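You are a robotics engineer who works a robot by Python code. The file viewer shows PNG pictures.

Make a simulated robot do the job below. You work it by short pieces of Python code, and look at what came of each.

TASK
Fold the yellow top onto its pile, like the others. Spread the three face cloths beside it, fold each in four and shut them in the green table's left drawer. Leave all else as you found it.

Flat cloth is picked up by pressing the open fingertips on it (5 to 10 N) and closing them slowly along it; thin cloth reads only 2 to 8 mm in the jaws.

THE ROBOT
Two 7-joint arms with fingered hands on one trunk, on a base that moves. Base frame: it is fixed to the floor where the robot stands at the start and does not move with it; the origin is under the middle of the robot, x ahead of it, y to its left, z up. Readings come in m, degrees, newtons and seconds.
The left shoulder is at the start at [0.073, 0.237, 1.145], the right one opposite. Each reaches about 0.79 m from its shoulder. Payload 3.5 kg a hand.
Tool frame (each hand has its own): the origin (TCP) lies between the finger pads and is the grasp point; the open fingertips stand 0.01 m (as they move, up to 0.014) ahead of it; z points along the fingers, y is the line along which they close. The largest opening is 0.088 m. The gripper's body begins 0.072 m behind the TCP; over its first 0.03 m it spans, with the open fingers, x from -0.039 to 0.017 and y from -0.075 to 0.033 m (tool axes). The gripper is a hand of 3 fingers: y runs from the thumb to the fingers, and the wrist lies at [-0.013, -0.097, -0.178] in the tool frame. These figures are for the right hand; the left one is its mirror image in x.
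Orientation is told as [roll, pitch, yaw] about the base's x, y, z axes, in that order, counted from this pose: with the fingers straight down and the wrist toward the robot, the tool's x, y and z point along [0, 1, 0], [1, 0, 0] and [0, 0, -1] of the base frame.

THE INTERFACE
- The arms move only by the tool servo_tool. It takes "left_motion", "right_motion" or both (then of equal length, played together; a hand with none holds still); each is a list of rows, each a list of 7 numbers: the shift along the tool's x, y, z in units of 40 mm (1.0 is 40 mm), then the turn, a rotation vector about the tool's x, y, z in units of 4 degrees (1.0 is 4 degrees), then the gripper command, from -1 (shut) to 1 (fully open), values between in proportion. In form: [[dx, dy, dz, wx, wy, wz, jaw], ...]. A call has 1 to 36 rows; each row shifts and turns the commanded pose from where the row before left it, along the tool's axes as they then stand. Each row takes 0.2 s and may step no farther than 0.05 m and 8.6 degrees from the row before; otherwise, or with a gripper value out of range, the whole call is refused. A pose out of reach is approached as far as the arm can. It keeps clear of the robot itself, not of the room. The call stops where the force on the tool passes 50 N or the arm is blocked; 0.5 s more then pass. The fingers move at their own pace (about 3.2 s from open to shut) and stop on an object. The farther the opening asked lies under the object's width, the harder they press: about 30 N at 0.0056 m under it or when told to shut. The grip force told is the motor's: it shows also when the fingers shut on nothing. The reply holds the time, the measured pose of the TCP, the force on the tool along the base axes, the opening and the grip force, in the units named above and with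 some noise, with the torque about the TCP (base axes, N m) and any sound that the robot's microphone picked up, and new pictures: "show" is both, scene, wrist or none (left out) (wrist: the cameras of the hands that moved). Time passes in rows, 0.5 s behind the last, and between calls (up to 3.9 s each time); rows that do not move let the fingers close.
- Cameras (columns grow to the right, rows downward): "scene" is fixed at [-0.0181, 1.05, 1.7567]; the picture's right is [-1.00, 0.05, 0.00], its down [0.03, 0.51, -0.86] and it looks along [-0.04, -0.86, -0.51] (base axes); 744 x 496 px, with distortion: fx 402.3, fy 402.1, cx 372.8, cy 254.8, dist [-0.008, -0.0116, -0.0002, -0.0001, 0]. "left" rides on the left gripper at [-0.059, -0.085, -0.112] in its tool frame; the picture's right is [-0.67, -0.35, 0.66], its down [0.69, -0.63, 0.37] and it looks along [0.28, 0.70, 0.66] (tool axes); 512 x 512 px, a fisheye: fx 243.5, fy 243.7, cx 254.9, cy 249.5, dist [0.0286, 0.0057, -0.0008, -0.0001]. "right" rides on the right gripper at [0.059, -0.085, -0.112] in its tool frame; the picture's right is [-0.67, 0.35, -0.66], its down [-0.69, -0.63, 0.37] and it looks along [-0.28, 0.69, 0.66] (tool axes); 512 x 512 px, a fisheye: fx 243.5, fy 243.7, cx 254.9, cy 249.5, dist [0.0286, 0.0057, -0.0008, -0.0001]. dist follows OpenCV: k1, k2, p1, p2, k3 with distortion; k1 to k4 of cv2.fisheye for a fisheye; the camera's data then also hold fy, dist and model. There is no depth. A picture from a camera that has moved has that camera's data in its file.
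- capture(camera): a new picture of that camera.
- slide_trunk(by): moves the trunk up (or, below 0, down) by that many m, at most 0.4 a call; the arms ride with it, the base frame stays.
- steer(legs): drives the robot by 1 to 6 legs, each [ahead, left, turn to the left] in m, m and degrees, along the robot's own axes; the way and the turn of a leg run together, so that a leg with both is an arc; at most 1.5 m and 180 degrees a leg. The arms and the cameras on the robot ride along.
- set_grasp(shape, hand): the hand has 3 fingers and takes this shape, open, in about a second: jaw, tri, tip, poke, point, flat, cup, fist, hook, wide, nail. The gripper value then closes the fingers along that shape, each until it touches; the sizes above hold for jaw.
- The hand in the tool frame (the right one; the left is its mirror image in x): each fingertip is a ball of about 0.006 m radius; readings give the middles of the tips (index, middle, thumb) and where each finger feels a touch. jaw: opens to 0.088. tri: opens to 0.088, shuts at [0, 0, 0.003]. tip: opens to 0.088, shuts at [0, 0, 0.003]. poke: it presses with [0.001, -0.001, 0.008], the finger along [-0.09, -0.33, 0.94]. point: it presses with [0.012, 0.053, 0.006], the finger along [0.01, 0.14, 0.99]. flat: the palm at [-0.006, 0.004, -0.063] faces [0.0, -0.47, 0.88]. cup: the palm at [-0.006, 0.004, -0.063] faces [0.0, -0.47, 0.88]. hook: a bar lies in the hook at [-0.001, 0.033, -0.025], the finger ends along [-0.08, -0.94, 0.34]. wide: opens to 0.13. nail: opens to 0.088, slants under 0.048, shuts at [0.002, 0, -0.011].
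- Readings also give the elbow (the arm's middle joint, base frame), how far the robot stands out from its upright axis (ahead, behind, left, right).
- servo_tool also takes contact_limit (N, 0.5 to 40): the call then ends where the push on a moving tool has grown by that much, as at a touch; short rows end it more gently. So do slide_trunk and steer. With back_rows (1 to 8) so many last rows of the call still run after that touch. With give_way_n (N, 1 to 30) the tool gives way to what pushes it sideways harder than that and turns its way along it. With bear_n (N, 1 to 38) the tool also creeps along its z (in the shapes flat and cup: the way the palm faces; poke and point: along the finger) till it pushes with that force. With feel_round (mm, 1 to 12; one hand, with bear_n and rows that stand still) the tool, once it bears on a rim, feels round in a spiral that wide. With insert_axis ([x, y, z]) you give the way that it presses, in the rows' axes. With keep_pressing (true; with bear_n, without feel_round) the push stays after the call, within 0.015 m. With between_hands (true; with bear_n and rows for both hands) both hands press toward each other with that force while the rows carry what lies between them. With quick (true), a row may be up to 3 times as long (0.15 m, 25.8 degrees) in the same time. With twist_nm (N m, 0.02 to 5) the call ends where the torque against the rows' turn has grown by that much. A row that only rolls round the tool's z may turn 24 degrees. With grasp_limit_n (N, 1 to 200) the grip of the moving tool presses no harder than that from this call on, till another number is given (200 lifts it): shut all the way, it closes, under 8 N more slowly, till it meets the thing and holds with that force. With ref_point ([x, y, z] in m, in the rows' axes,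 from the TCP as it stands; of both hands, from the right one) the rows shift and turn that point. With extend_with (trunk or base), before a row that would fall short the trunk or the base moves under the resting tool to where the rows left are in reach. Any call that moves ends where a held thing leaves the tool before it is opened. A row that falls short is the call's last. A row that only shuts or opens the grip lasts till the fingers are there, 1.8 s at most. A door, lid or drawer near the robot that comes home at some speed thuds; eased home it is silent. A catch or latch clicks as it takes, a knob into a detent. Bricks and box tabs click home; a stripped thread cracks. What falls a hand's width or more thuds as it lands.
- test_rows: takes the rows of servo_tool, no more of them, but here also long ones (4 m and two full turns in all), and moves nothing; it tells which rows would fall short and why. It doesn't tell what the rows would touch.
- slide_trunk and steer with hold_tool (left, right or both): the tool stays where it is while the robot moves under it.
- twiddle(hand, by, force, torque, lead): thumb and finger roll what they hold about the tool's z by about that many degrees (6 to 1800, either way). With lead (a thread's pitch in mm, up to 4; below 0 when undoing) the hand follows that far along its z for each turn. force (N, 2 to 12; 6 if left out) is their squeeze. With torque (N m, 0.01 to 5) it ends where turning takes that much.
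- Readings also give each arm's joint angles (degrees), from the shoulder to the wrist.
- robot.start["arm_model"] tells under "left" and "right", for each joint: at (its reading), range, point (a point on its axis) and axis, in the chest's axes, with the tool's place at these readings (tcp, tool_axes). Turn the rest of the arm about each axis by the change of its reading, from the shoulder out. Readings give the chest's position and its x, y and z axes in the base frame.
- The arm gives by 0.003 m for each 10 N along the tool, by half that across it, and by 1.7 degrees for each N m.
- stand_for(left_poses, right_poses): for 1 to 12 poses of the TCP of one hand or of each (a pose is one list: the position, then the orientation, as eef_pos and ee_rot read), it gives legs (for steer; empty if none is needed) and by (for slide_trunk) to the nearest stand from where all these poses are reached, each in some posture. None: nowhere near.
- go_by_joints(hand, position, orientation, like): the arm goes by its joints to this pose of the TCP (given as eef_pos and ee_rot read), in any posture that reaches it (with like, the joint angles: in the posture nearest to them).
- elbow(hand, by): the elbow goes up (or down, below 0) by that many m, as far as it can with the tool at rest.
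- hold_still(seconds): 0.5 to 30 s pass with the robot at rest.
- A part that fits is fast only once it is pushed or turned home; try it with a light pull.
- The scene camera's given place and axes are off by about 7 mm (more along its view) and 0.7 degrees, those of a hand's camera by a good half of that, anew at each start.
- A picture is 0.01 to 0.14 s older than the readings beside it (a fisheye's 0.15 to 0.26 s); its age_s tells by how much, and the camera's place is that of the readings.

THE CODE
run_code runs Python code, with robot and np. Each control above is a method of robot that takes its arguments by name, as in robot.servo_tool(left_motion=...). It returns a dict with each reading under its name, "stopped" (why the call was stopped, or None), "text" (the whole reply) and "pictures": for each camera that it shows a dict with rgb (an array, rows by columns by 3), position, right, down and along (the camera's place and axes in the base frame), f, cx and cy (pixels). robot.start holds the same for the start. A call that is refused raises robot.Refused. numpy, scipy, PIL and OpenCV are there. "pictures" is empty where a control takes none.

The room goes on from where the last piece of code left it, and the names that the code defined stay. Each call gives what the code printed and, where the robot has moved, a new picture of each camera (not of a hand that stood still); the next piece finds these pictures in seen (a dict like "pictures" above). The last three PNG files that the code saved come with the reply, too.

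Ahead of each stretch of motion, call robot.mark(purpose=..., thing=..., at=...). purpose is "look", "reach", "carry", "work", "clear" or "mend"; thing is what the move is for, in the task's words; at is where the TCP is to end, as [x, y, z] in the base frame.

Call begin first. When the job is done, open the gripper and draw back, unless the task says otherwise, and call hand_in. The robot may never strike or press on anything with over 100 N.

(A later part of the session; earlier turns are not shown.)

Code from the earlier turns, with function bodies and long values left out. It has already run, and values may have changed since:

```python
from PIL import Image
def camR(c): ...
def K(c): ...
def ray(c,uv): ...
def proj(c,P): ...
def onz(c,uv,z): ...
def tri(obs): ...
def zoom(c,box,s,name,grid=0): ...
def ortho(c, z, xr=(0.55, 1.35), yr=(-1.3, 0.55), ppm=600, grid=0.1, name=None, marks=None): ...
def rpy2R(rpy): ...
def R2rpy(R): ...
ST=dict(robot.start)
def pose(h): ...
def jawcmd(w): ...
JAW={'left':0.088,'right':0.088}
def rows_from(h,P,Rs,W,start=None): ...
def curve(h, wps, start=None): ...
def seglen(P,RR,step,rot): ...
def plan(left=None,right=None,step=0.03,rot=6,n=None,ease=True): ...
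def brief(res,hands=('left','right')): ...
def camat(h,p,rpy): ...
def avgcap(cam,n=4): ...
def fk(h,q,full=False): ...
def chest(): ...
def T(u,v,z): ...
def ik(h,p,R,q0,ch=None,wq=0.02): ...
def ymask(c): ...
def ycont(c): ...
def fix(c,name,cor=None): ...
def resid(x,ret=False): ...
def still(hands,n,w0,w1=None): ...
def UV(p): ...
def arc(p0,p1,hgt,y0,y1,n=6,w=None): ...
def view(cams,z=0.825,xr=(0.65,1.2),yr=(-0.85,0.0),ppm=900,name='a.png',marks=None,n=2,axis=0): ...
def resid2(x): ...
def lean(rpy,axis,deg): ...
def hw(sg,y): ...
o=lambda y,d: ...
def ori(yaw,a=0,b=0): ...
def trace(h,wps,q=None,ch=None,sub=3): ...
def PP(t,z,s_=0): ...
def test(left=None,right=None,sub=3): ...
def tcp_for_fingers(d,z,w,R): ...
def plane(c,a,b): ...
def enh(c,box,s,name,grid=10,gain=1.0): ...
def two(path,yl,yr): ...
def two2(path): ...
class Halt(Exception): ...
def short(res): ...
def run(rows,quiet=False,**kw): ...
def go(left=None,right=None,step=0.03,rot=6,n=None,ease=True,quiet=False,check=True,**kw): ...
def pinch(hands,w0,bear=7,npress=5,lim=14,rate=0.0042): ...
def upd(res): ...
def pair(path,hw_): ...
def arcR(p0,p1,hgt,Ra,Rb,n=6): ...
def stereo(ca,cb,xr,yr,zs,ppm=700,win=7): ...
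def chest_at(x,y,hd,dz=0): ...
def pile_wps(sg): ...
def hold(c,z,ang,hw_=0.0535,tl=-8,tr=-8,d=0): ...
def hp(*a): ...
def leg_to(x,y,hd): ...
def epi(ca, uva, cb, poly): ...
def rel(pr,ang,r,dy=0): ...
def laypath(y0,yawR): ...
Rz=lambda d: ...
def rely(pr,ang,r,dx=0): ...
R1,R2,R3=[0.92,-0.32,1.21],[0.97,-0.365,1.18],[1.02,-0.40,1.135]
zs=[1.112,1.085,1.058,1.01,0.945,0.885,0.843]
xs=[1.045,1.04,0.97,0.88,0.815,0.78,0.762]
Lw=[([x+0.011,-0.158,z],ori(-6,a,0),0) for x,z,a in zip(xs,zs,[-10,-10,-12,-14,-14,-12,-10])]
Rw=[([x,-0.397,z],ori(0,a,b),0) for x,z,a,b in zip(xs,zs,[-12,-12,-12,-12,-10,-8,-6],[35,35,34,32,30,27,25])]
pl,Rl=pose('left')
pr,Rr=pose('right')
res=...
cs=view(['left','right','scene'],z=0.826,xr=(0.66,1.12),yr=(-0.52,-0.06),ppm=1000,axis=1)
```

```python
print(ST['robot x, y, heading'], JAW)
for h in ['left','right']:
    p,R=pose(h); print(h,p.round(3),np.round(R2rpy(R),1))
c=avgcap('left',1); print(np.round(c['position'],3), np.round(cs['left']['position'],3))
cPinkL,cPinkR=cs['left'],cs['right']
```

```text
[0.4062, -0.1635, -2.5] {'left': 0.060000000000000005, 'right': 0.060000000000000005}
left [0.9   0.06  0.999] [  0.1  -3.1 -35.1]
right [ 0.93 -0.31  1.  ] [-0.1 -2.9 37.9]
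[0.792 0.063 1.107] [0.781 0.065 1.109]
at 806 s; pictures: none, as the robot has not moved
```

```python
robot.mark(purpose='reach',thing='white face cloth',at=[1.0,0.27,1.0])
res=robot.steer(legs=[leg_to(0.41,0.04,-3)]); upd(res); print(res['stopped'],ST['robot x, y, heading']); brief(res,['left','right'])
cs=view(['left','right'],z=0.835,xr=(0.98,1.27),yr=(-0.02,0.27),ppm=2000,axis=1)
cl13,cr13=cs['left'],cs['right']
print(proj(cl13,np.array([[1.12,0.12,0.84]])),proj(cr13,np.array([[1.12,0.12,0.84]])))
```

```text
None [0.4129, 0.0396, -3.2]
L [0.9075, 0.2566, 0.9991] [0.1, -3.1, -35.6] F [-2.8, 1.0, 0.6] w 0.0595 g 0.1 elb [0.63, 0.537, 1.207] q [77.9, 92.1, -67.3, 123.2, 96.2, -52.2, 38.5]
R [0.9332, -0.1133, 1.0] [-0.1, -2.9, 37.3] F [0.4, 0.7, -0.1] w 0.0602 g 0.1 elb [0.688, -0.396, 1.064] q [62.3, 52.0, -34.0, 110.1, 92.5, -90.8, 46.0]
[[264.6674 220.7312]] [[219.7399 177.0739]]
at 808 s; pictures: scene, right, left, a.png
```

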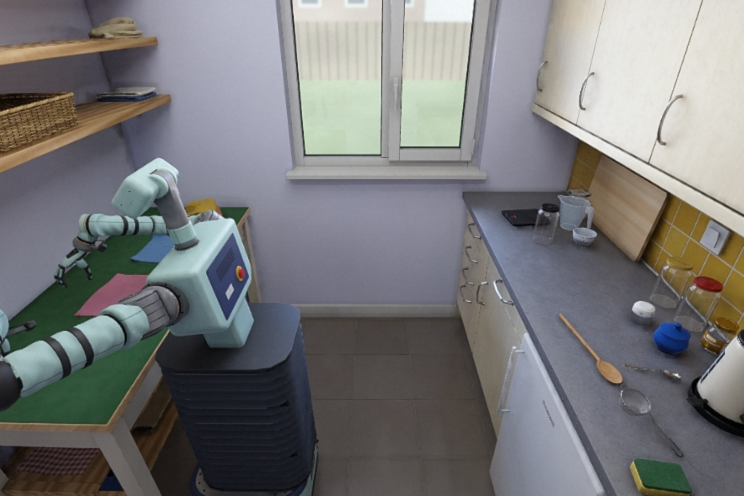

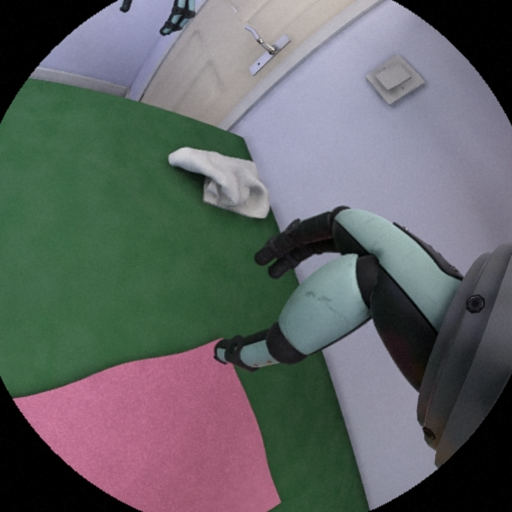

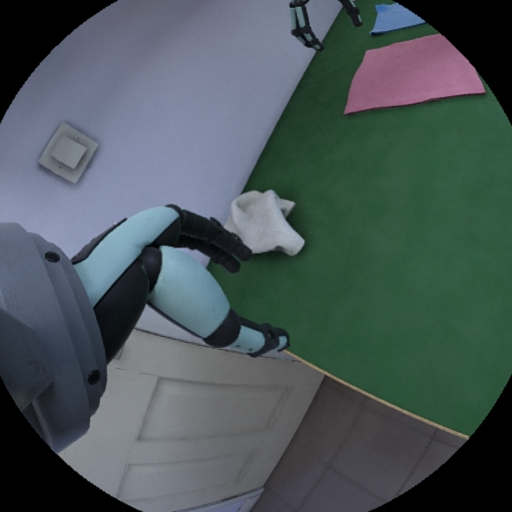

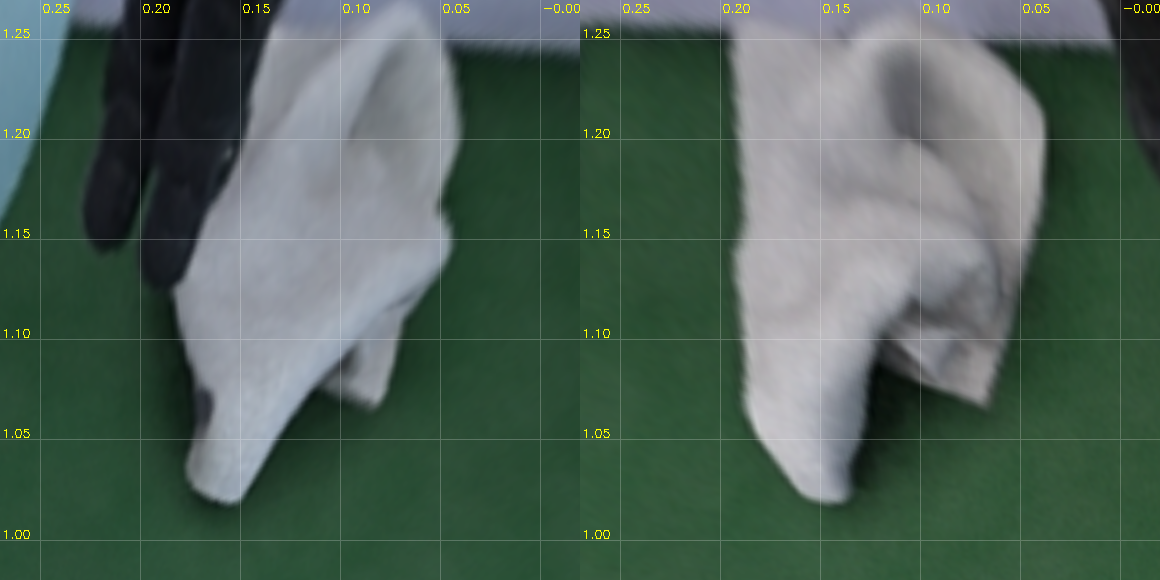

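```python
RA=ori(-85,0,10); PA=np.array([1.047,0.155,0.834])
trace('left',[([1.0,0.20,0.96],ori(-62,-1,5),0.066),(PA+[0,0,0.075],RA,0.066),(PA,RA,0.066)])
robot.mark(purpose='reach',thing='white face cloth',at=PA.tolist())
res=go(left=[([0.99,0.205,0.965],ori(-62,-1,5),0.066),(PA+[-0.003,0,0.07],RA,0.066)],step=0.025)
c=fix(avgcap('left',2),'left'); enh(c,(130,190,400,460),4,'a.png',grid=20,gain=0.9)
p,R=pose('left'); tips=p+np.array(ST['left_fingertips'])@R.T
Image.fromarray(ortho(c,0.83,(0.98,1.16),(0.06,0.24),4000,grid=0.02,marks=tips)).save('b.png')
```

```text
[1.   0.2  0.96] [ 71.  64. -55.  92. 111. -66.  -3.] err 0.0 elb [0.73 0.47 1.12] wr [0.95 0.29 1.14] cam [0.9  0.24 1.07]
[1.047 0.155 0.909] [ 66.  38. -35.  65. 109. -86. -34.] err 0.0 elb [0.76 0.37 1.04] wr [1.02 0.25 1.09] cam [0.96 0.23 1.01]
[1.047 0.155 0.834] [ 59.  29. -25.  59.  98. -86. -42.] err 0.0 elb [0.75 0.35 0.99] wr [1.02 0.25 1.01] cam [0.96 0.23 0.93]
L [1.0445, 0.1554, 0.9041] [10.0, 0.2, -85.1] F [-1.4, 1.0, 1.4] w 0.066 g 0.1 elb [0.769, 0.4, 1.099] q [75.5, 48.6, -61.1, 68.5, 123.2, -68.1, -40.1]
   left joints allow a turn about the tool's z of : [40.0, -150.0]
at 812 s; pictures: scene, left, a.png, b.png
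```

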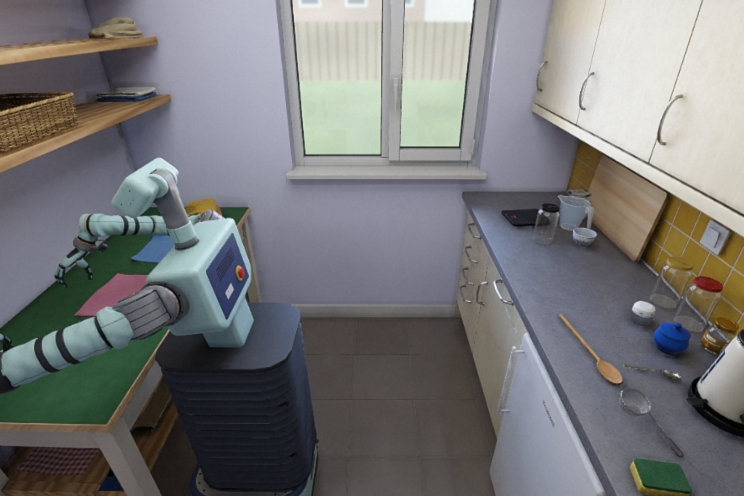

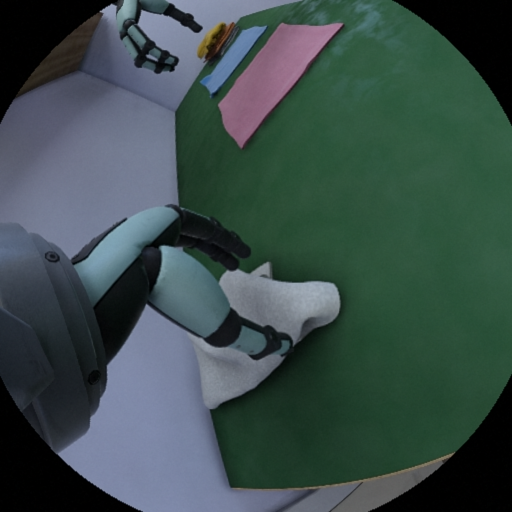

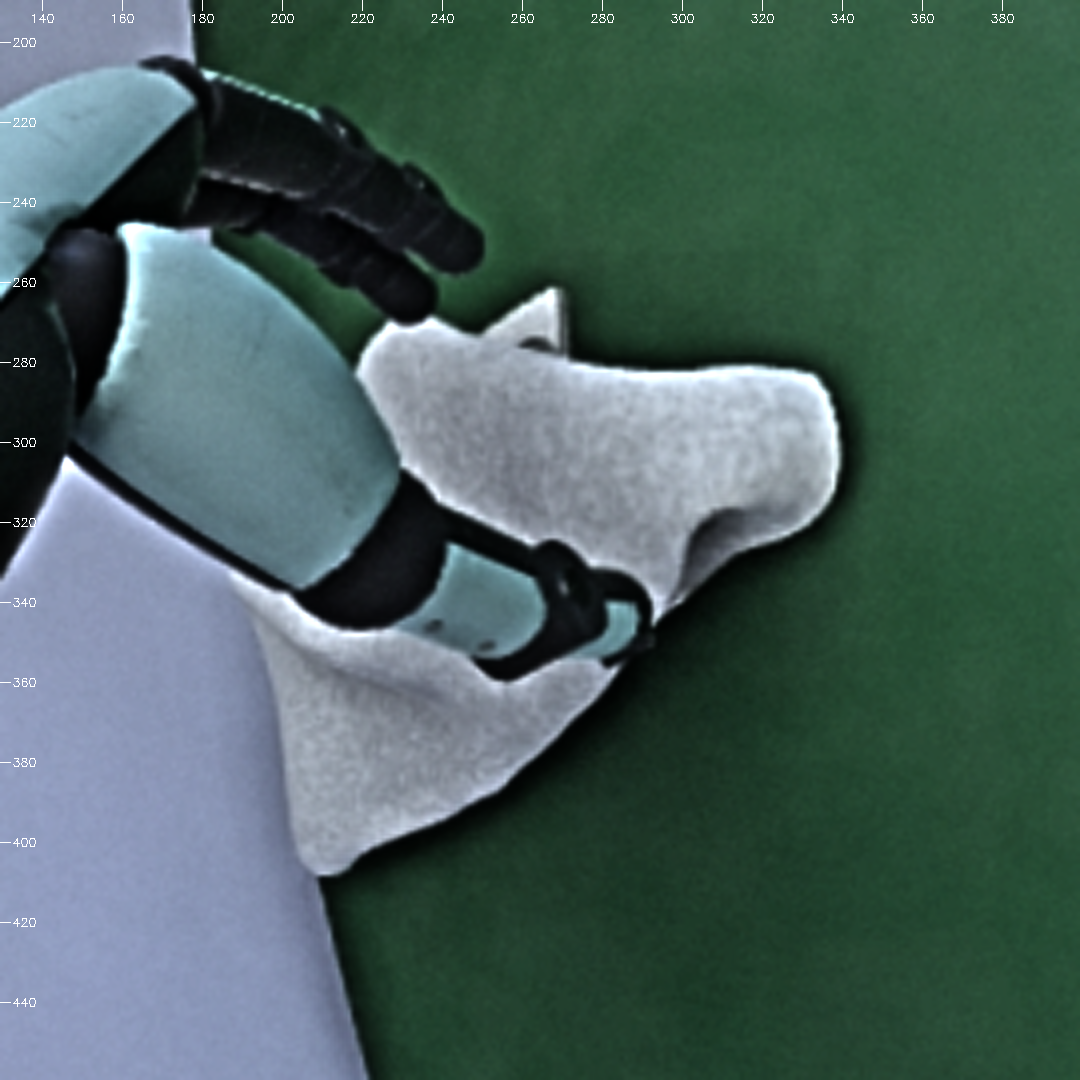

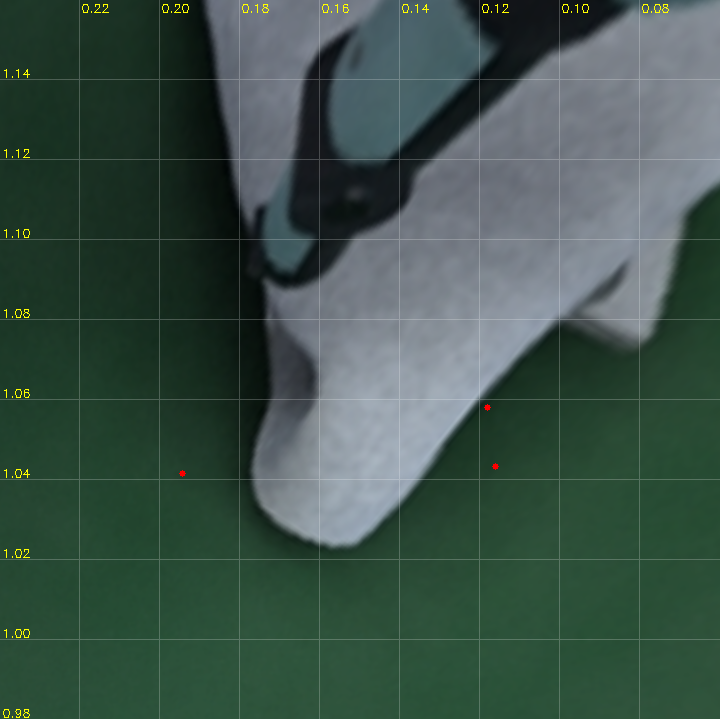

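```python
PA=np.array([1.046,0.156,0.8335])
res=go(left=[(PA+[0,0,0.025],RA,0.064),(PA,RA,0.06)],step=0.018,quiet=True)
res=run({'left':[[0,0,0,0,0,0,jawcmd(x)] for x in np.linspace(0.06,0.0,13)[1:]]+[[0,0,0,0,0,0,-1]]*2},grasp_limit_n=7); JAW['left']=0.0
print(res['left_fingertips'])
if res['left_width']>0.005:
    p,R=pose('left'); robot.mark(purpose='carry',thing='white face cloth',at=[0.95,0.06,1.18])
    res=go(left=[(p+[0,0,0.015],None,0),(p+[-0.01,0,0.08],None,0)],step=0.013); print(res['left_fingertips'])
```

```text
L [1.0456, 0.1558, 0.8335] [9.7, -0.3, -85.1] F [-0.8, 0.5, 2.5] w 0.0156 g 6.8 elb [0.766, 0.386, 1.062] q [70.1, 43.6, -61.7, 61.9, 121.4, -62.6, -49.0]
   left_mean force : [-0.67, 0.17, 2.49]
   right_mean force : [0.34, 0.02, 0.04]
   left joints allow a turn about the tool's z of : [30.0, -30.0]
[[-0.0054, 0.0094, 0.0017], [0.0085, 0.0139, 0.0029], [-0.0007, -0.0072, 0.0007]]
L [1.0349, 0.1559, 0.9134] [9.7, -0.3, -85.0] F [-1.5, 1.1, 1.0] w 0.0156 g 7.2 elb [0.765, 0.41, 1.103] q [75.4, 50.8, -60.8, 72.5, 123.2, -67.9, -37.8]
   left joints allow a turn about the tool's z of : [50.0, -140.0]
[[-0.0054, 0.0094, 0.0017], [0.0085, 0.0139, 0.0029], [-0.0007, -0.0072, 0.0007]]
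at 819 s; pictures: scene, left
```

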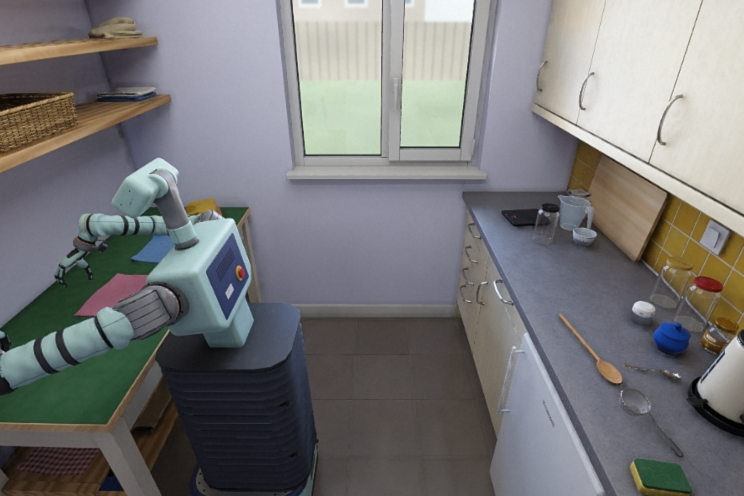

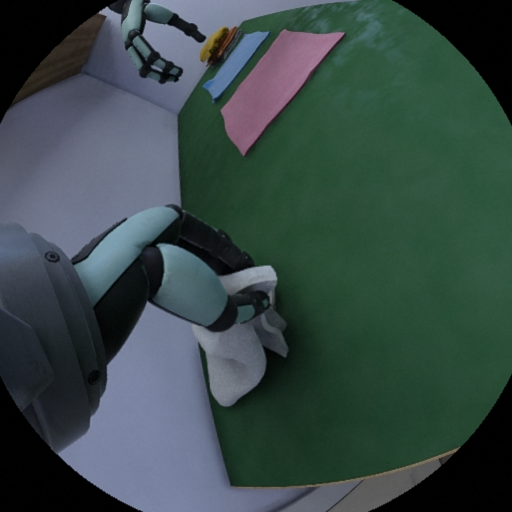

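```python
Lw=[([1.02,0.15,1.0],ori(-80,-4,8),0),([0.99,0.14,1.10],ori(-70,-12,4),0),([0.95,0.12,1.18],ori(-60,-20,0),0)]
trace('left',Lw)
res=go(left=Lw,step=0.022); print(res['left_fingertips'])
```

```text
[1.02 0.15 1.  ] [ 69.  47. -35.  79. 116. -89. -16.] err 0.0 elb [0.76 0.41 1.08] wr [0.99 0.26 1.17] cam [0.93 0.23 1.1 ]
[0.99 0.14 1.1 ] [ 72.  51. -26.  90. 117. -91.   6.] err 0.0 elb [0.76 0.42 1.1 ] wr [0.95 0.26 1.25] cam [0.89 0.22 1.19]
[0.95 0.12 1.18] [ 76.  56. -24. 101. 115. -86.  26.] err 0.0 elb [0.75 0.44 1.13] wr [0.89 0.26 1.31] cam [0.84 0.19 1.26]
L [0.9482, 0.1191, 1.18] [0.3, -20.2, -59.8] F [-0.2, 1.9, 1.4] w 0.015 g 7.1 elb [0.711, 0.474, 1.228] q [94.9, 73.7, -57.0, 103.5, 123.6, -57.3, 13.4]
   left joints allow a turn about the tool's z of : [70.0, -150.0]
[[-0.0054, 0.0094, 0.0017], [0.0091, 0.0129, 0.0026], [-0.0003, -0.0066, 0.0003]]
at 823 s; pictures: scene, left
```

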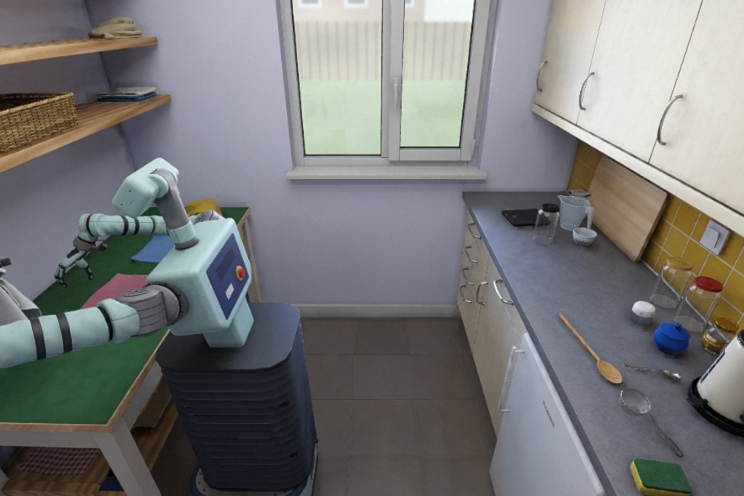

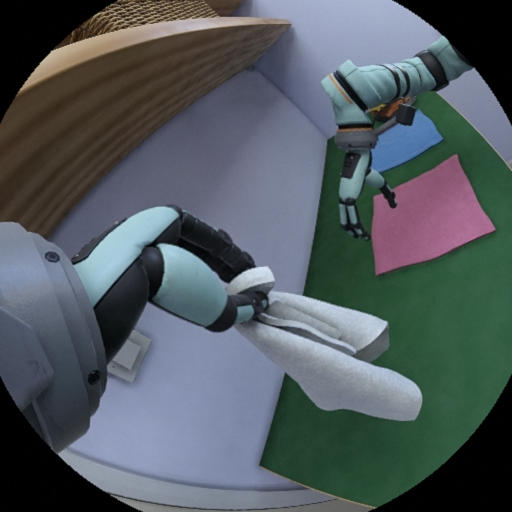

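```python
cl14=fix(avgcap('left',2),'left'); cr14=fix(avgcap('right',2),'right'); cs14=fix(avgcap('scene',2),'scene')
Image.fromarray(cl14['rgb']).resize((1024,1024),Image.BICUBIC).save('a.png'); Image.fromarray(cr14['rgb']).resize((1024,1024),Image.BICUBIC).save('b.png'); enh(cs14,(0,230,110,380),6,'c.png',grid=10,gain=0.8);
```

```text
at 827 s; pictures: a.png, b.png, c.png
```

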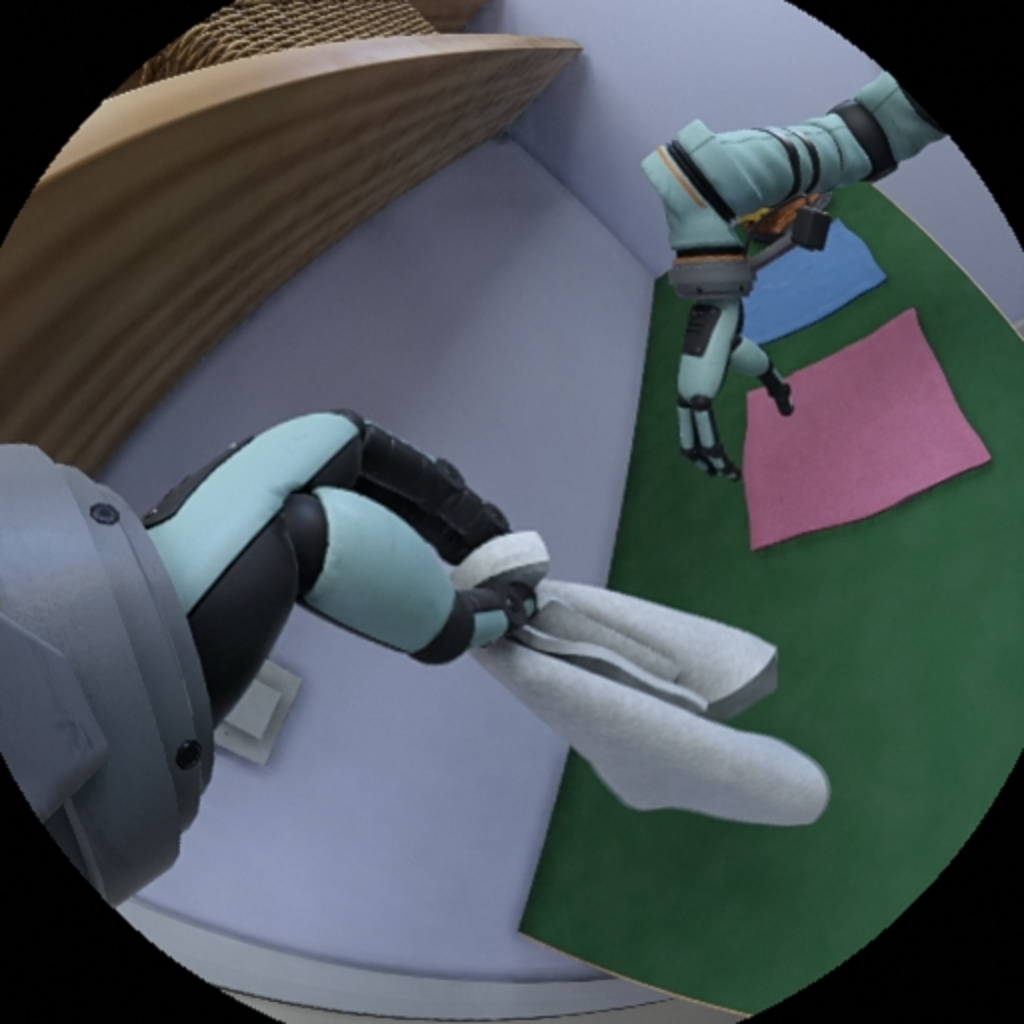

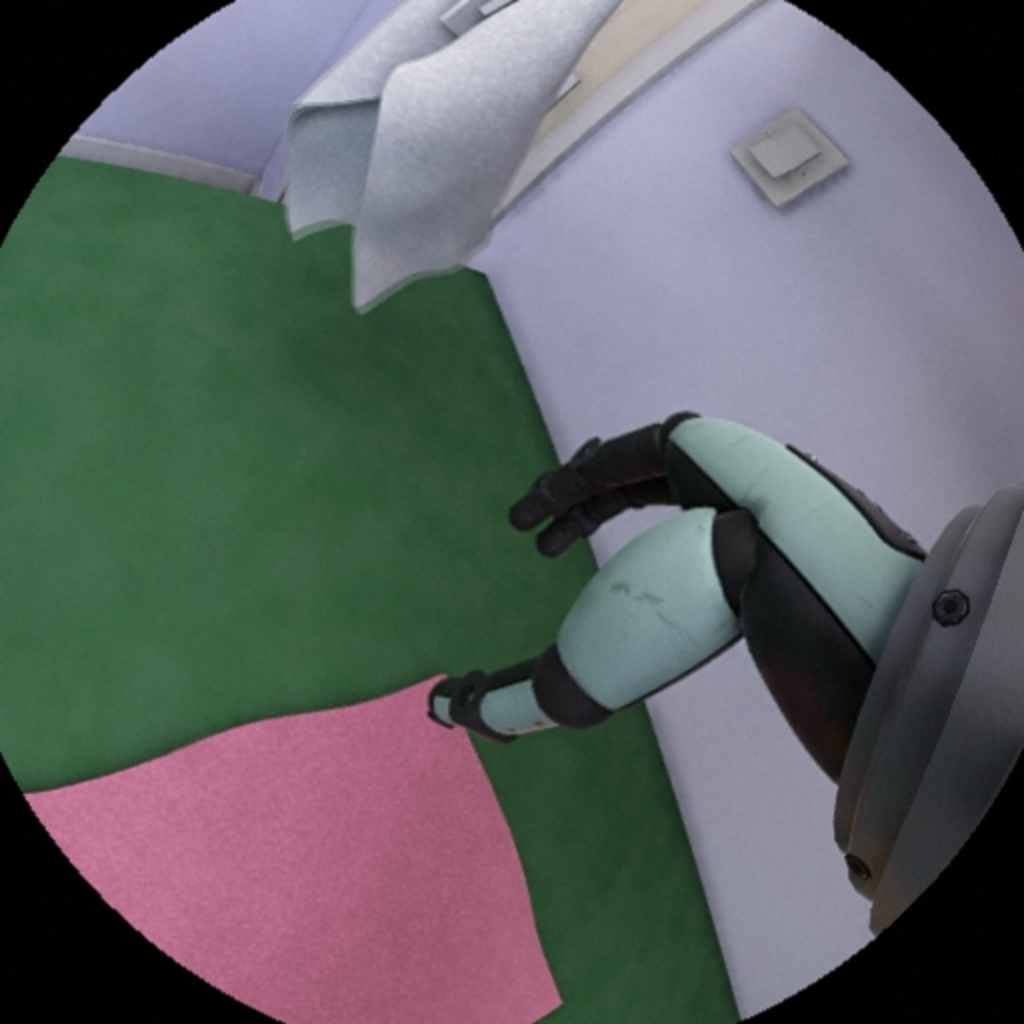

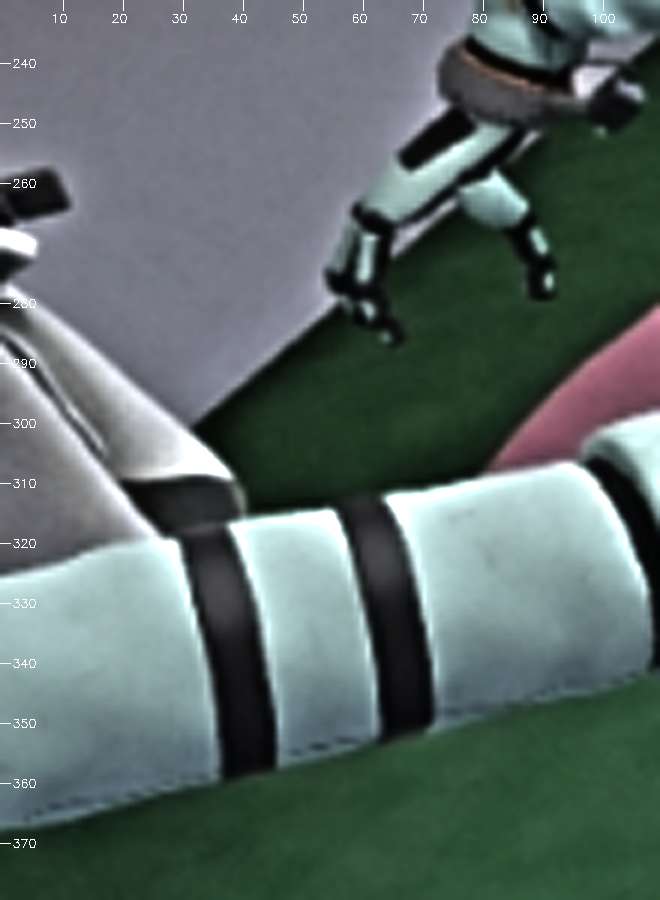

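```python
enh(cl14,(220,255,430,430),5,'a.png',grid=10,gain=0.9); enh(cr14,(130,0,320,170),6,'b.png',grid=10,gain=0.9)
for uv in [(180,156),(147,119),(197,34),(146,55),(222,10)]:
    d=ray(cr14,uv)[0]; o_=np.array(cr14['position'])
    print(uv)
    for t in (0.2,0.23,0.26,0.29,0.32,0.35,0.38):
        P=o_+t*d; print('   ',P.round(3),proj(cl14,P[None]).round(0)[0],proj(cs14,P[None]).round(0)[0])
```

```text
(180, 156)
    [0.922 0.005 0.987] [397. 281.] [ 60. 305.]
    [0.937 0.024 0.968] [393. 302.] [ 54. 313.]
    [0.952 0.043 0.95 ] [389. 322.] [ 48. 322.]
    [0.967 0.061 0.932] [384. 340.] [ 42. 330.]
    [0.982 0.08  0.913] [380. 357.] [ 36. 339.]
    [0.997 0.098 0.895] [376. 373.] [ 30. 348.]
    [1.011 0.117 0.877] [371. 387.] [ 24. 356.]
(147, 119)
    [0.893 0.031 0.995] [417. 287.] [ 64. 308.]
    [0.904 0.053 0.978] [416. 312.] [ 58. 317.]
    [0.914 0.075 0.961] [413. 336.] [ 52. 326.]
    [0.925 0.098 0.944] [410. 358.] [ 47. 335.]
    [0.935 0.12  0.927] [407. 379.] [ 41. 344.]
    [0.946 0.142 0.91 ] [403. 398.] [ 35. 354.]
    [0.957 0.165 0.893] [399. 416.] [ 29. 364.]
(197, 34)
    [0.902 0.06  1.061] [391. 283.] [ 46. 296.]
    [0.913 0.086 1.054] [385. 314.] [ 37. 303.]
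    [0.925 0.113 1.047] [377. 345.] [ 28. 311.]
    [0.937 0.14  1.04 ] [367. 375.] [ 19. 319.]
    [0.949 0.166 1.033] [357. 404.] [  9. 328.]
    [0.961 0.193 1.026] [346. 432.] [ -1. 336.]
    [0.973 0.219 1.018] [335. 456.] [-11. 345.]
(146, 55)
    [0.877 0.058 1.031] [424. 289.] [ 59. 303.]
    [0.885 0.085 1.02 ] [423. 319.] [ 52. 312.]
    [0.893 0.111 1.008] [420. 349.] [ 45. 321.]
    [0.902 0.138 0.997] [417. 378.] [ 38. 330.]
    [0.91  0.164 0.985] [412. 406.] [ 31. 340.]
    [0.918 0.191 0.974] [406. 433.] [ 24. 349.]
    [0.926 0.217 0.962] [400. 457.] [ 16. 359.]
(222, 10)
    [0.906 0.062 1.085] [377. 275.] [ 41. 290.]
    [0.919 0.089 1.082] [367. 306.] [ 31. 297.]
    [0.931 0.116 1.078] [355. 339.] [ 21. 303.]
    [0.944 0.143 1.075] [342. 371.] [ 10. 310.]
    [0.956 0.171 1.071] [328. 403.] [ -1. 318.]
    [0.969 0.198 1.067] [313. 432.] [-12. 325.]
    [0.981 0.225 1.064] [298. 459.] [-24. 333.]
at 827 s; pictures: a.png, b.png
```

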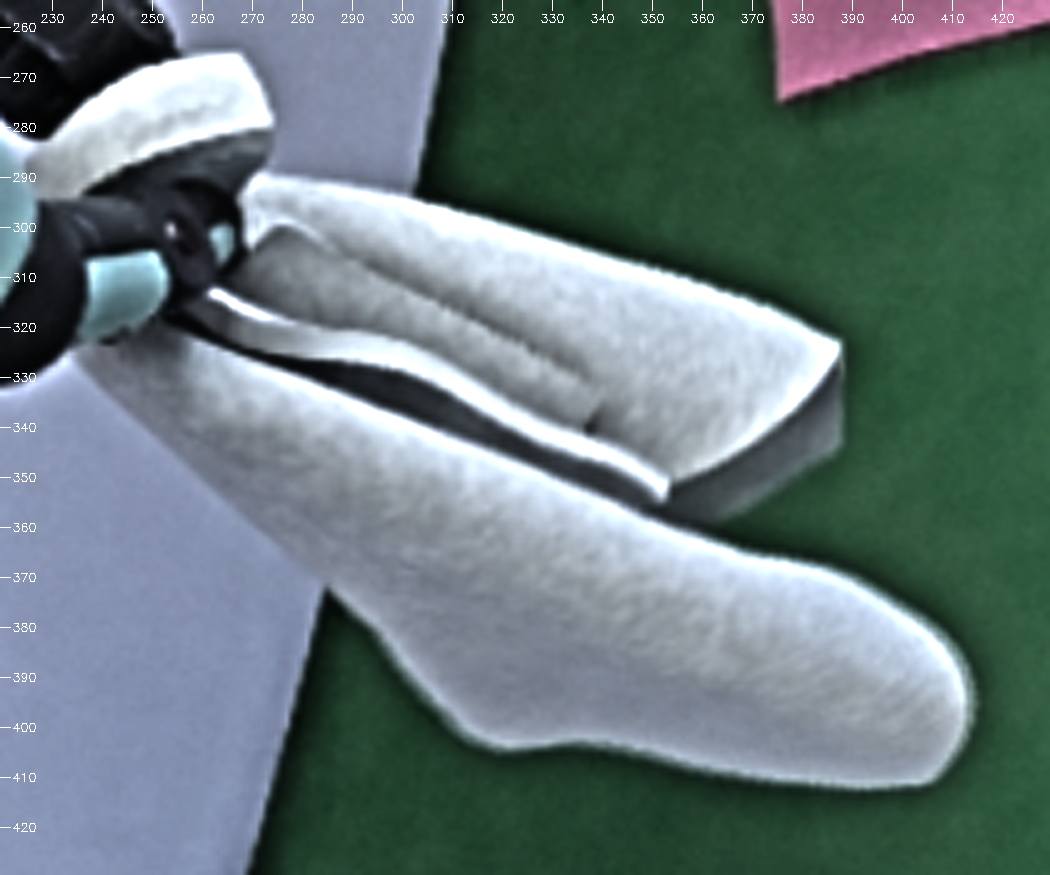

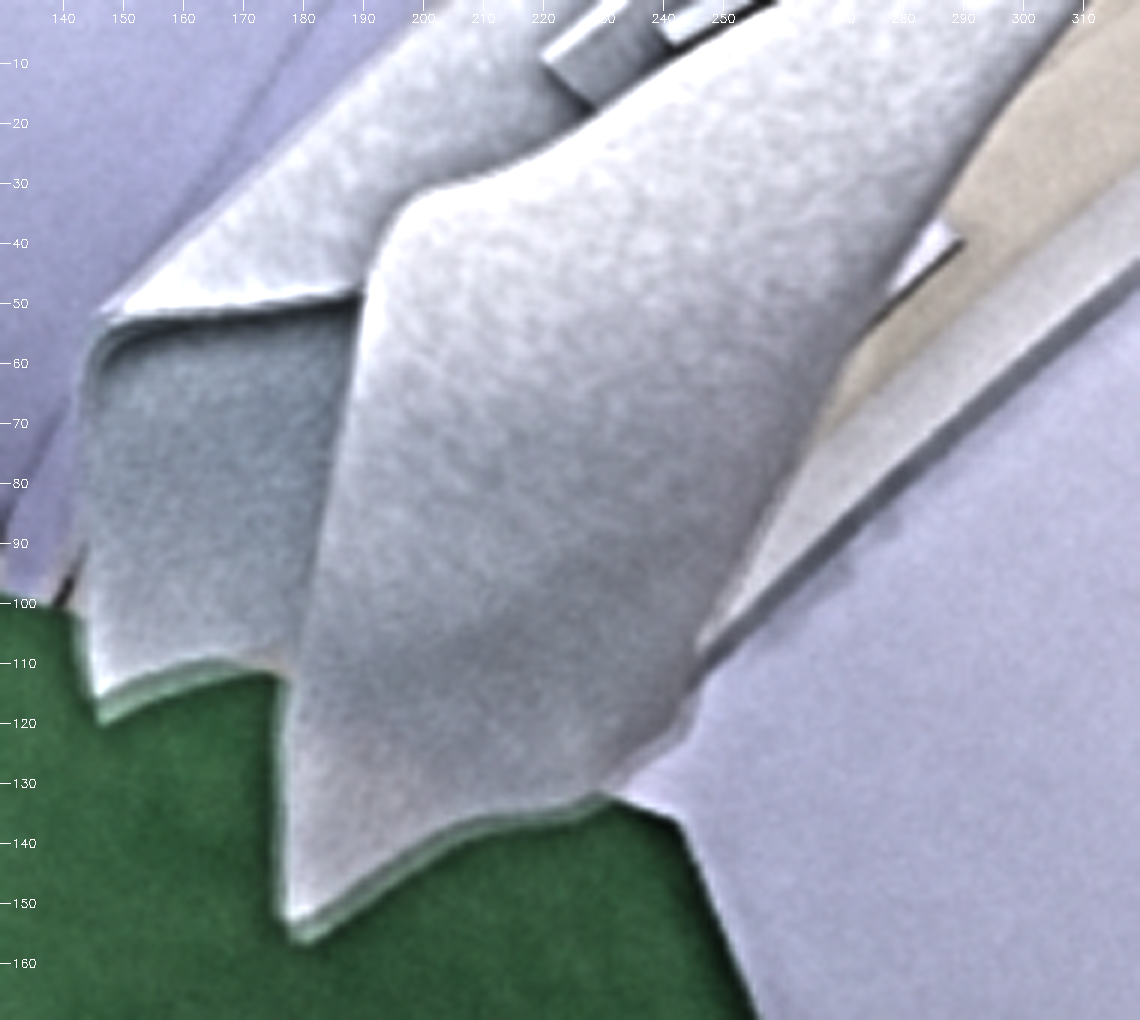

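```python
B0,e=tri([(cl14,(387.5,345)),(cr14,(179,156))]); print('B',B0,e)
print('fold',tri([(cl14,(387.5,323)),(cr14,(196,35))]))
e2=[(179,156),(205,139),(230,132),(244,120)]
for uv in [(380,349),(372,353),(364,358)]: print('e2',epi(cl14,uv,cr14,e2))
e1=[(179,156),(176,140),(177,115),(183,88),(190,50)]
for uv in [(388,338),(388,330)]: print('e1',epi(cl14,uv,cr14,e1))
print('upper corner',tri([(cl14,(352.5,353)),(cr14,(220,10))]))
```

```text
B [0.9668 0.0659 0.926 ] [0.0025 0.0025]
fold (array([0.9146, 0.0934, 1.0501]), array([0.002, 0.002]))
e2 (array([0.9759, 0.0711, 0.9259]), array([0.0003, 0.0003]), array([182.25 , 153.875]))
e2 (array([0.9862, 0.0775, 0.932 ]), array([0.0001, 0.0001]), array([190.9167, 148.2083]))
e2 (array([0.9969, 0.0849, 0.9364]), array([0., 0.]), array([198.5 , 143.25]))
e1 (array([0.9554, 0.0646, 0.9455]), array([0., 0.]), array([176.75, 144.  ]))
e1 (array([0.956 , 0.0517, 0.9435]), array([0., 0.]), array([178.625, 154.   ]))
upper corner (array([0.9347, 0.1281, 1.0754]), array([0.0002, 0.0002]))
at 827 s; pictures: none, as the robot has not moved
```

```python
pl,Rl=pose('left'); B0=np.array([0.9668,0.0645,0.927]); dy=-36
Ph=np.array([0.97,0.075,1.183]); Bp=Ph+Rz(dy)@(B0-pl); bis=Rz(dy)@np.array([0.25,0.46,0.85]); Gp=Bp+0.026*bis
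Rg=ori(80,15,-86); zt=Rg[:,2]; print(Bp,Gp,Rg.round(2))
Lw=[([0.956,0.108,1.181],ori(-72,-20),0),([0.965,0.09,1.182],ori(-85,-20),0),(Ph,ori(-96,-20),0)]
Rw=[([0.895,-0.10,0.99],ori(52,3,-30),0.05),([0.865,-0.04,0.975],ori(68,9,-62),0.04),(Gp-0.095*zt,Rg,0.04)]
trace('left',Lw); trace('right',Rw+[(Gp,Rg,0.04)])
print(test(Lw+[Lw[-1]],Rw+[(Gp,Rg,0.04)])['text'][:300])
for P in ([0.9146,0.0934,1.05],[0.9347,0.128,1.075],[0.94,0.13,0.92],[0.90,0.14,1.0]): print((Ph+Rz(dy)@(np.array(P)-pl)).round(3))
```

```text
[0.953  0.0199 0.93  ] [0.9652 0.0258 0.9521] [[-0.11  0.17  0.98]
 [-0.24  0.95 -0.19]
 [-0.96 -0.26 -0.07]]
[0.956 0.108 1.181] [ 79.  53. -27.  91. 126. -87.  10.] err 0.0 elb [0.76 0.42 1.14] wr [0.92 0.26 1.32] cam [0.86 0.2  1.26]
[0.965 0.09  1.182] [  81.   40.  -17.   78.  132. -106.    4.] err 0.0 elb [0.79 0.36 1.12] wr [0.96 0.24 1.32] cam [0.9  0.2  1.26]
[0.97  0.075 1.183] [  85.   33.  -15.   65.  140. -118.   -1.] err 0.0 elb [0.8  0.32 1.13] wr [1.   0.22 1.32] cam [0.92 0.2  1.26]
[ 0.895 -0.1    0.99 ] [ 75.  57. -57. 126.  76. -93.  47.] err 0.0 elb [ 0.7  -0.4   1.12] wr [ 0.78 -0.12  1.16] cam [ 0.76 -0.1   1.06]
[ 0.865 -0.04   0.975] [  78.   45.  -76.  137.   47. -107.   44.] err 0.0 elb [ 0.73 -0.34  1.09] wr [ 0.69 -0.06  1.08] cam [ 0.72 -0.07  0.99]
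[0.872 0.044 0.959] [ 68.  32. -81. 126.  12. -95.  15.] err 0.0 elb [ 0.73 -0.29  1.02] wr [ 0.68 -0.01  1.01] cam [ 0.74 -0.03  0.93]
[0.965 0.026 0.952] [ 65.  35. -72. 111.   6. -70.   3.] err 0.0 elb [ 0.72 -0.31  1.02] wr [ 0.78 -0.03  1.  ] cam [ 0.83 -0.05  0.92]
12 rows: ['every row is in reach']
every row is in reach
left fingertips at the last pose, as now bent (base frame): [[0.964, 0.066, 1.183], [0.978, 0.06, 1.184], [0.971, 0.081, 1.18]]
right fingertips at the last pose, as now bent (base frame): [[0.974, 0.058, 0.938], [0.976, 0.063, 0.952], [0.962, -0.008, 0.961]]
[0.928 0.074 1.053]
[0.964 0.09  1.078]
[0.97  0.089 0.923]
[0.943 0.12  1.003]
at 830 s; pictures: scene
```

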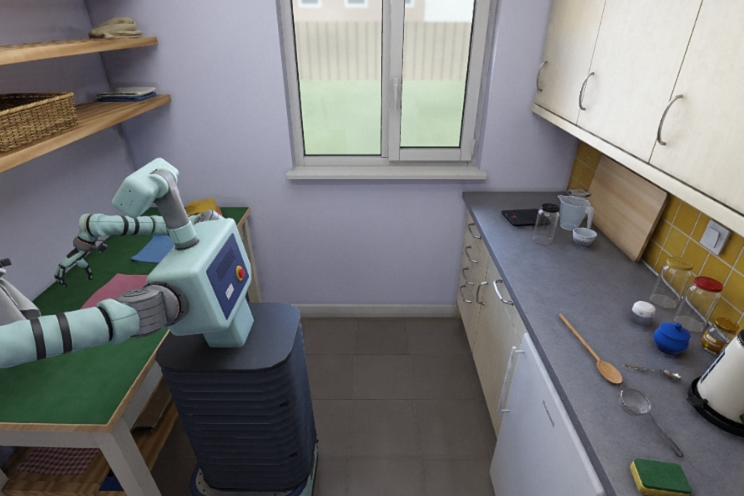

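```python
Rw=[([0.90,-0.10,0.99],ori(52,3,-30),0.05),([0.88,-0.04,0.975],ori(68,9,-62),0.04),(Gp-0.07*zt,Rg,0.04)]
robot.mark(purpose='reach',thing='white face cloth',at=Gp.round(3).tolist())
res=go(Lw,Rw,step=0.018,rot=5)
```

```text
L [0.9708, 0.0754, 1.182] [-0.1, -20.0, -96.1] F [-1.3, 3.0, 1.4] w 0.015 g 7.1 elb [0.786, 0.367, 1.181] q [91.7, 46.2, -39.8, 66.9, 152.8, -98.5, -16.0]
R [0.8968, 0.0402, 0.9563] [-86.0, 15.0, 79.9] F [-1.0, 7.5, 1.5] w 0.0401 g 0.0 elb [0.737, -0.299, 1.038] q [71.6, 33.6, -82.9, 123.6, 11.9, -90.7, 17.6]
   left joints allow a turn about the tool's z of : [20.0, -170.0]
   right joints allow a turn about the tool's z of : [130.0, -130.0]
at 835 s; pictures: scene, right, left
```

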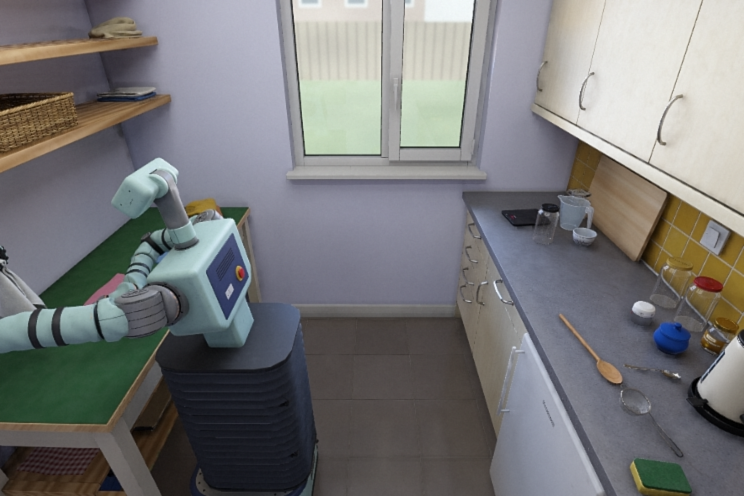

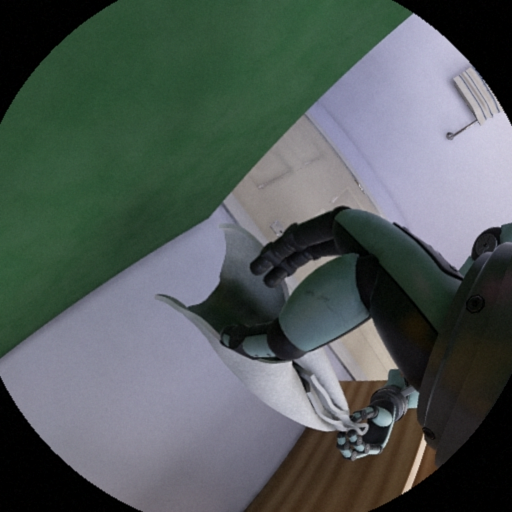

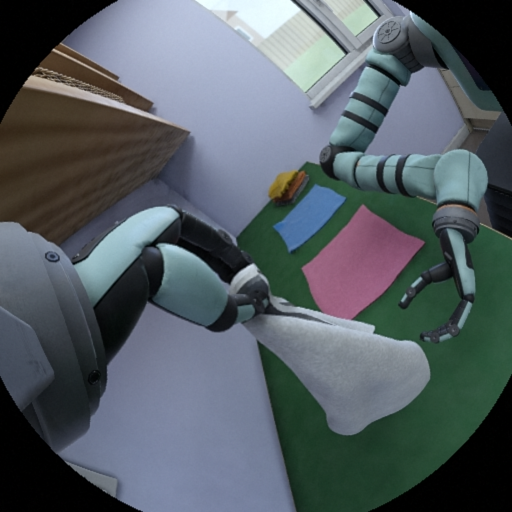

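```python
cl15=fix(avgcap('left',2),'left'); cr15=fix(avgcap('right',2),'right')
enh(cl15,(320,280,450,410),7,'a.png',grid=10,gain=0.9); enh(cr15,(120,220,340,420),5,'b.png',grid=10,gain=1.0)
print(proj(cl15,np.array([Bp])),proj(cr15,np.array([Bp])))
```

```text
[[384.3141 343.4347]] [[181.1987 298.1088]]
at 836 s; pictures: a.png, b.png
```

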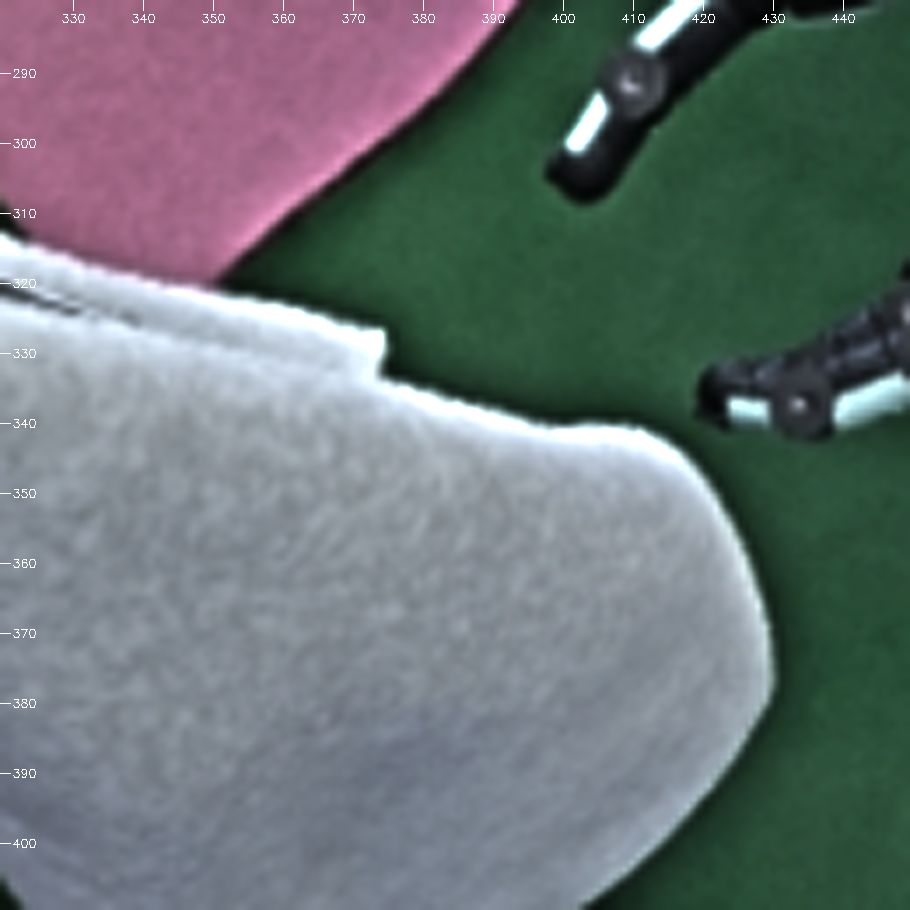

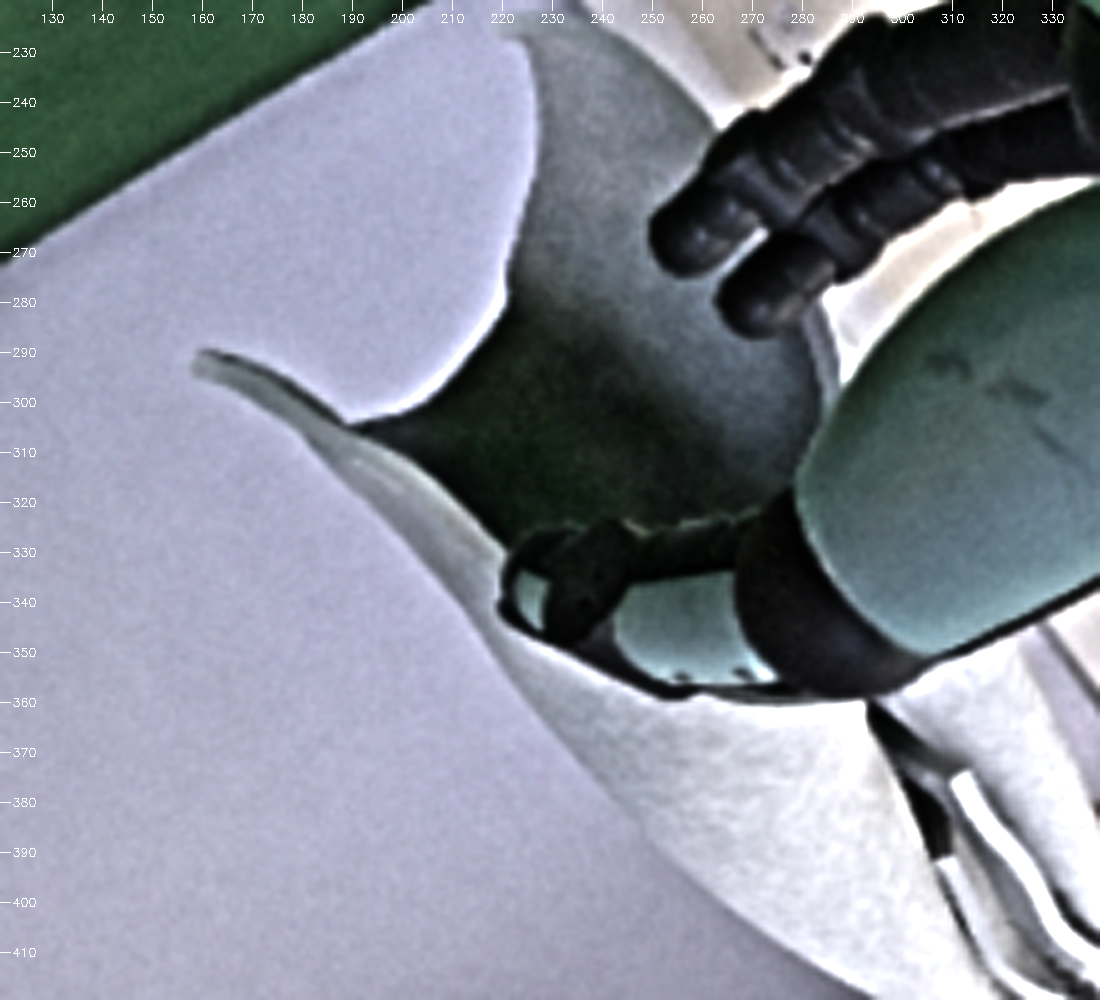

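```python
cs15=fix(avgcap('scene',2),'scene'); enh(cs15,(0,230,110,360),7,'c.png',grid=10,gain=0.8)
pl2,_=pose('left')
for uv in [(159,292),(221,225)]:
    d=ray(cr15,uv)[0]; o_=np.array(cr15['position']); print(uv)
    for t in np.arange(0.16,0.30,0.02):
        P=o_+t*d; print('   ',P.round(3),round(np.linalg.norm(P-pl2),3),proj(cl15,P[None]).round(0)[0],proj(cs15,P[None]).round(0)[0])
print(np.linalg.norm(B0-pl))
enh(cl15,(220,250,440,440),5,'a.png',grid=10,gain=0.9)
print('upper corner',tri([(cl15,(374,329)),(cr15,(311,375))]))
```

```text
(159, 292)
    [0.92  0.001 0.917] 0.28 [396. 323.] [ 70. 321.]
    [0.94  0.006 0.916] 0.276 [389. 334.] [ 63. 322.]
    [0.959 0.01  0.915] 0.275 [381. 345.] [ 57. 324.]
    [0.979 0.014 0.915] 0.274 [374. 356.] [ 50. 325.]
    [0.998 0.019 0.914] 0.276 [366. 366.] [ 43. 326.]
    [1.018 0.023 0.913] 0.278 [358. 377.] [ 36. 327.]
    [1.037 0.028 0.912] 0.282 [350. 386.] [ 30. 329.]
(221, 225)
    [0.897 0.054 0.907] 0.286 [431. 336.] [ 69. 334.]
    [0.913 0.065 0.905] 0.283 [428. 349.] [ 62. 337.]
    [0.93  0.076 0.902] 0.283 [425. 364.] [ 55. 340.]
    [0.946 0.087 0.9  ] 0.283 [421. 378.] [ 48. 344.]
    [0.963 0.098 0.898] 0.285 [417. 392.] [ 40. 347.]
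    [0.979 0.109 0.896] 0.288 [412. 406.] [ 33. 350.]
    [0.996 0.12  0.894] 0.293 [407. 420.] [ 26. 353.]
0.2594920422671954
upper corner (array([0.9396, 0.066 , 1.0565]), array([0.0062, 0.0062]))
at 836 s; pictures: c.png, a.png
```

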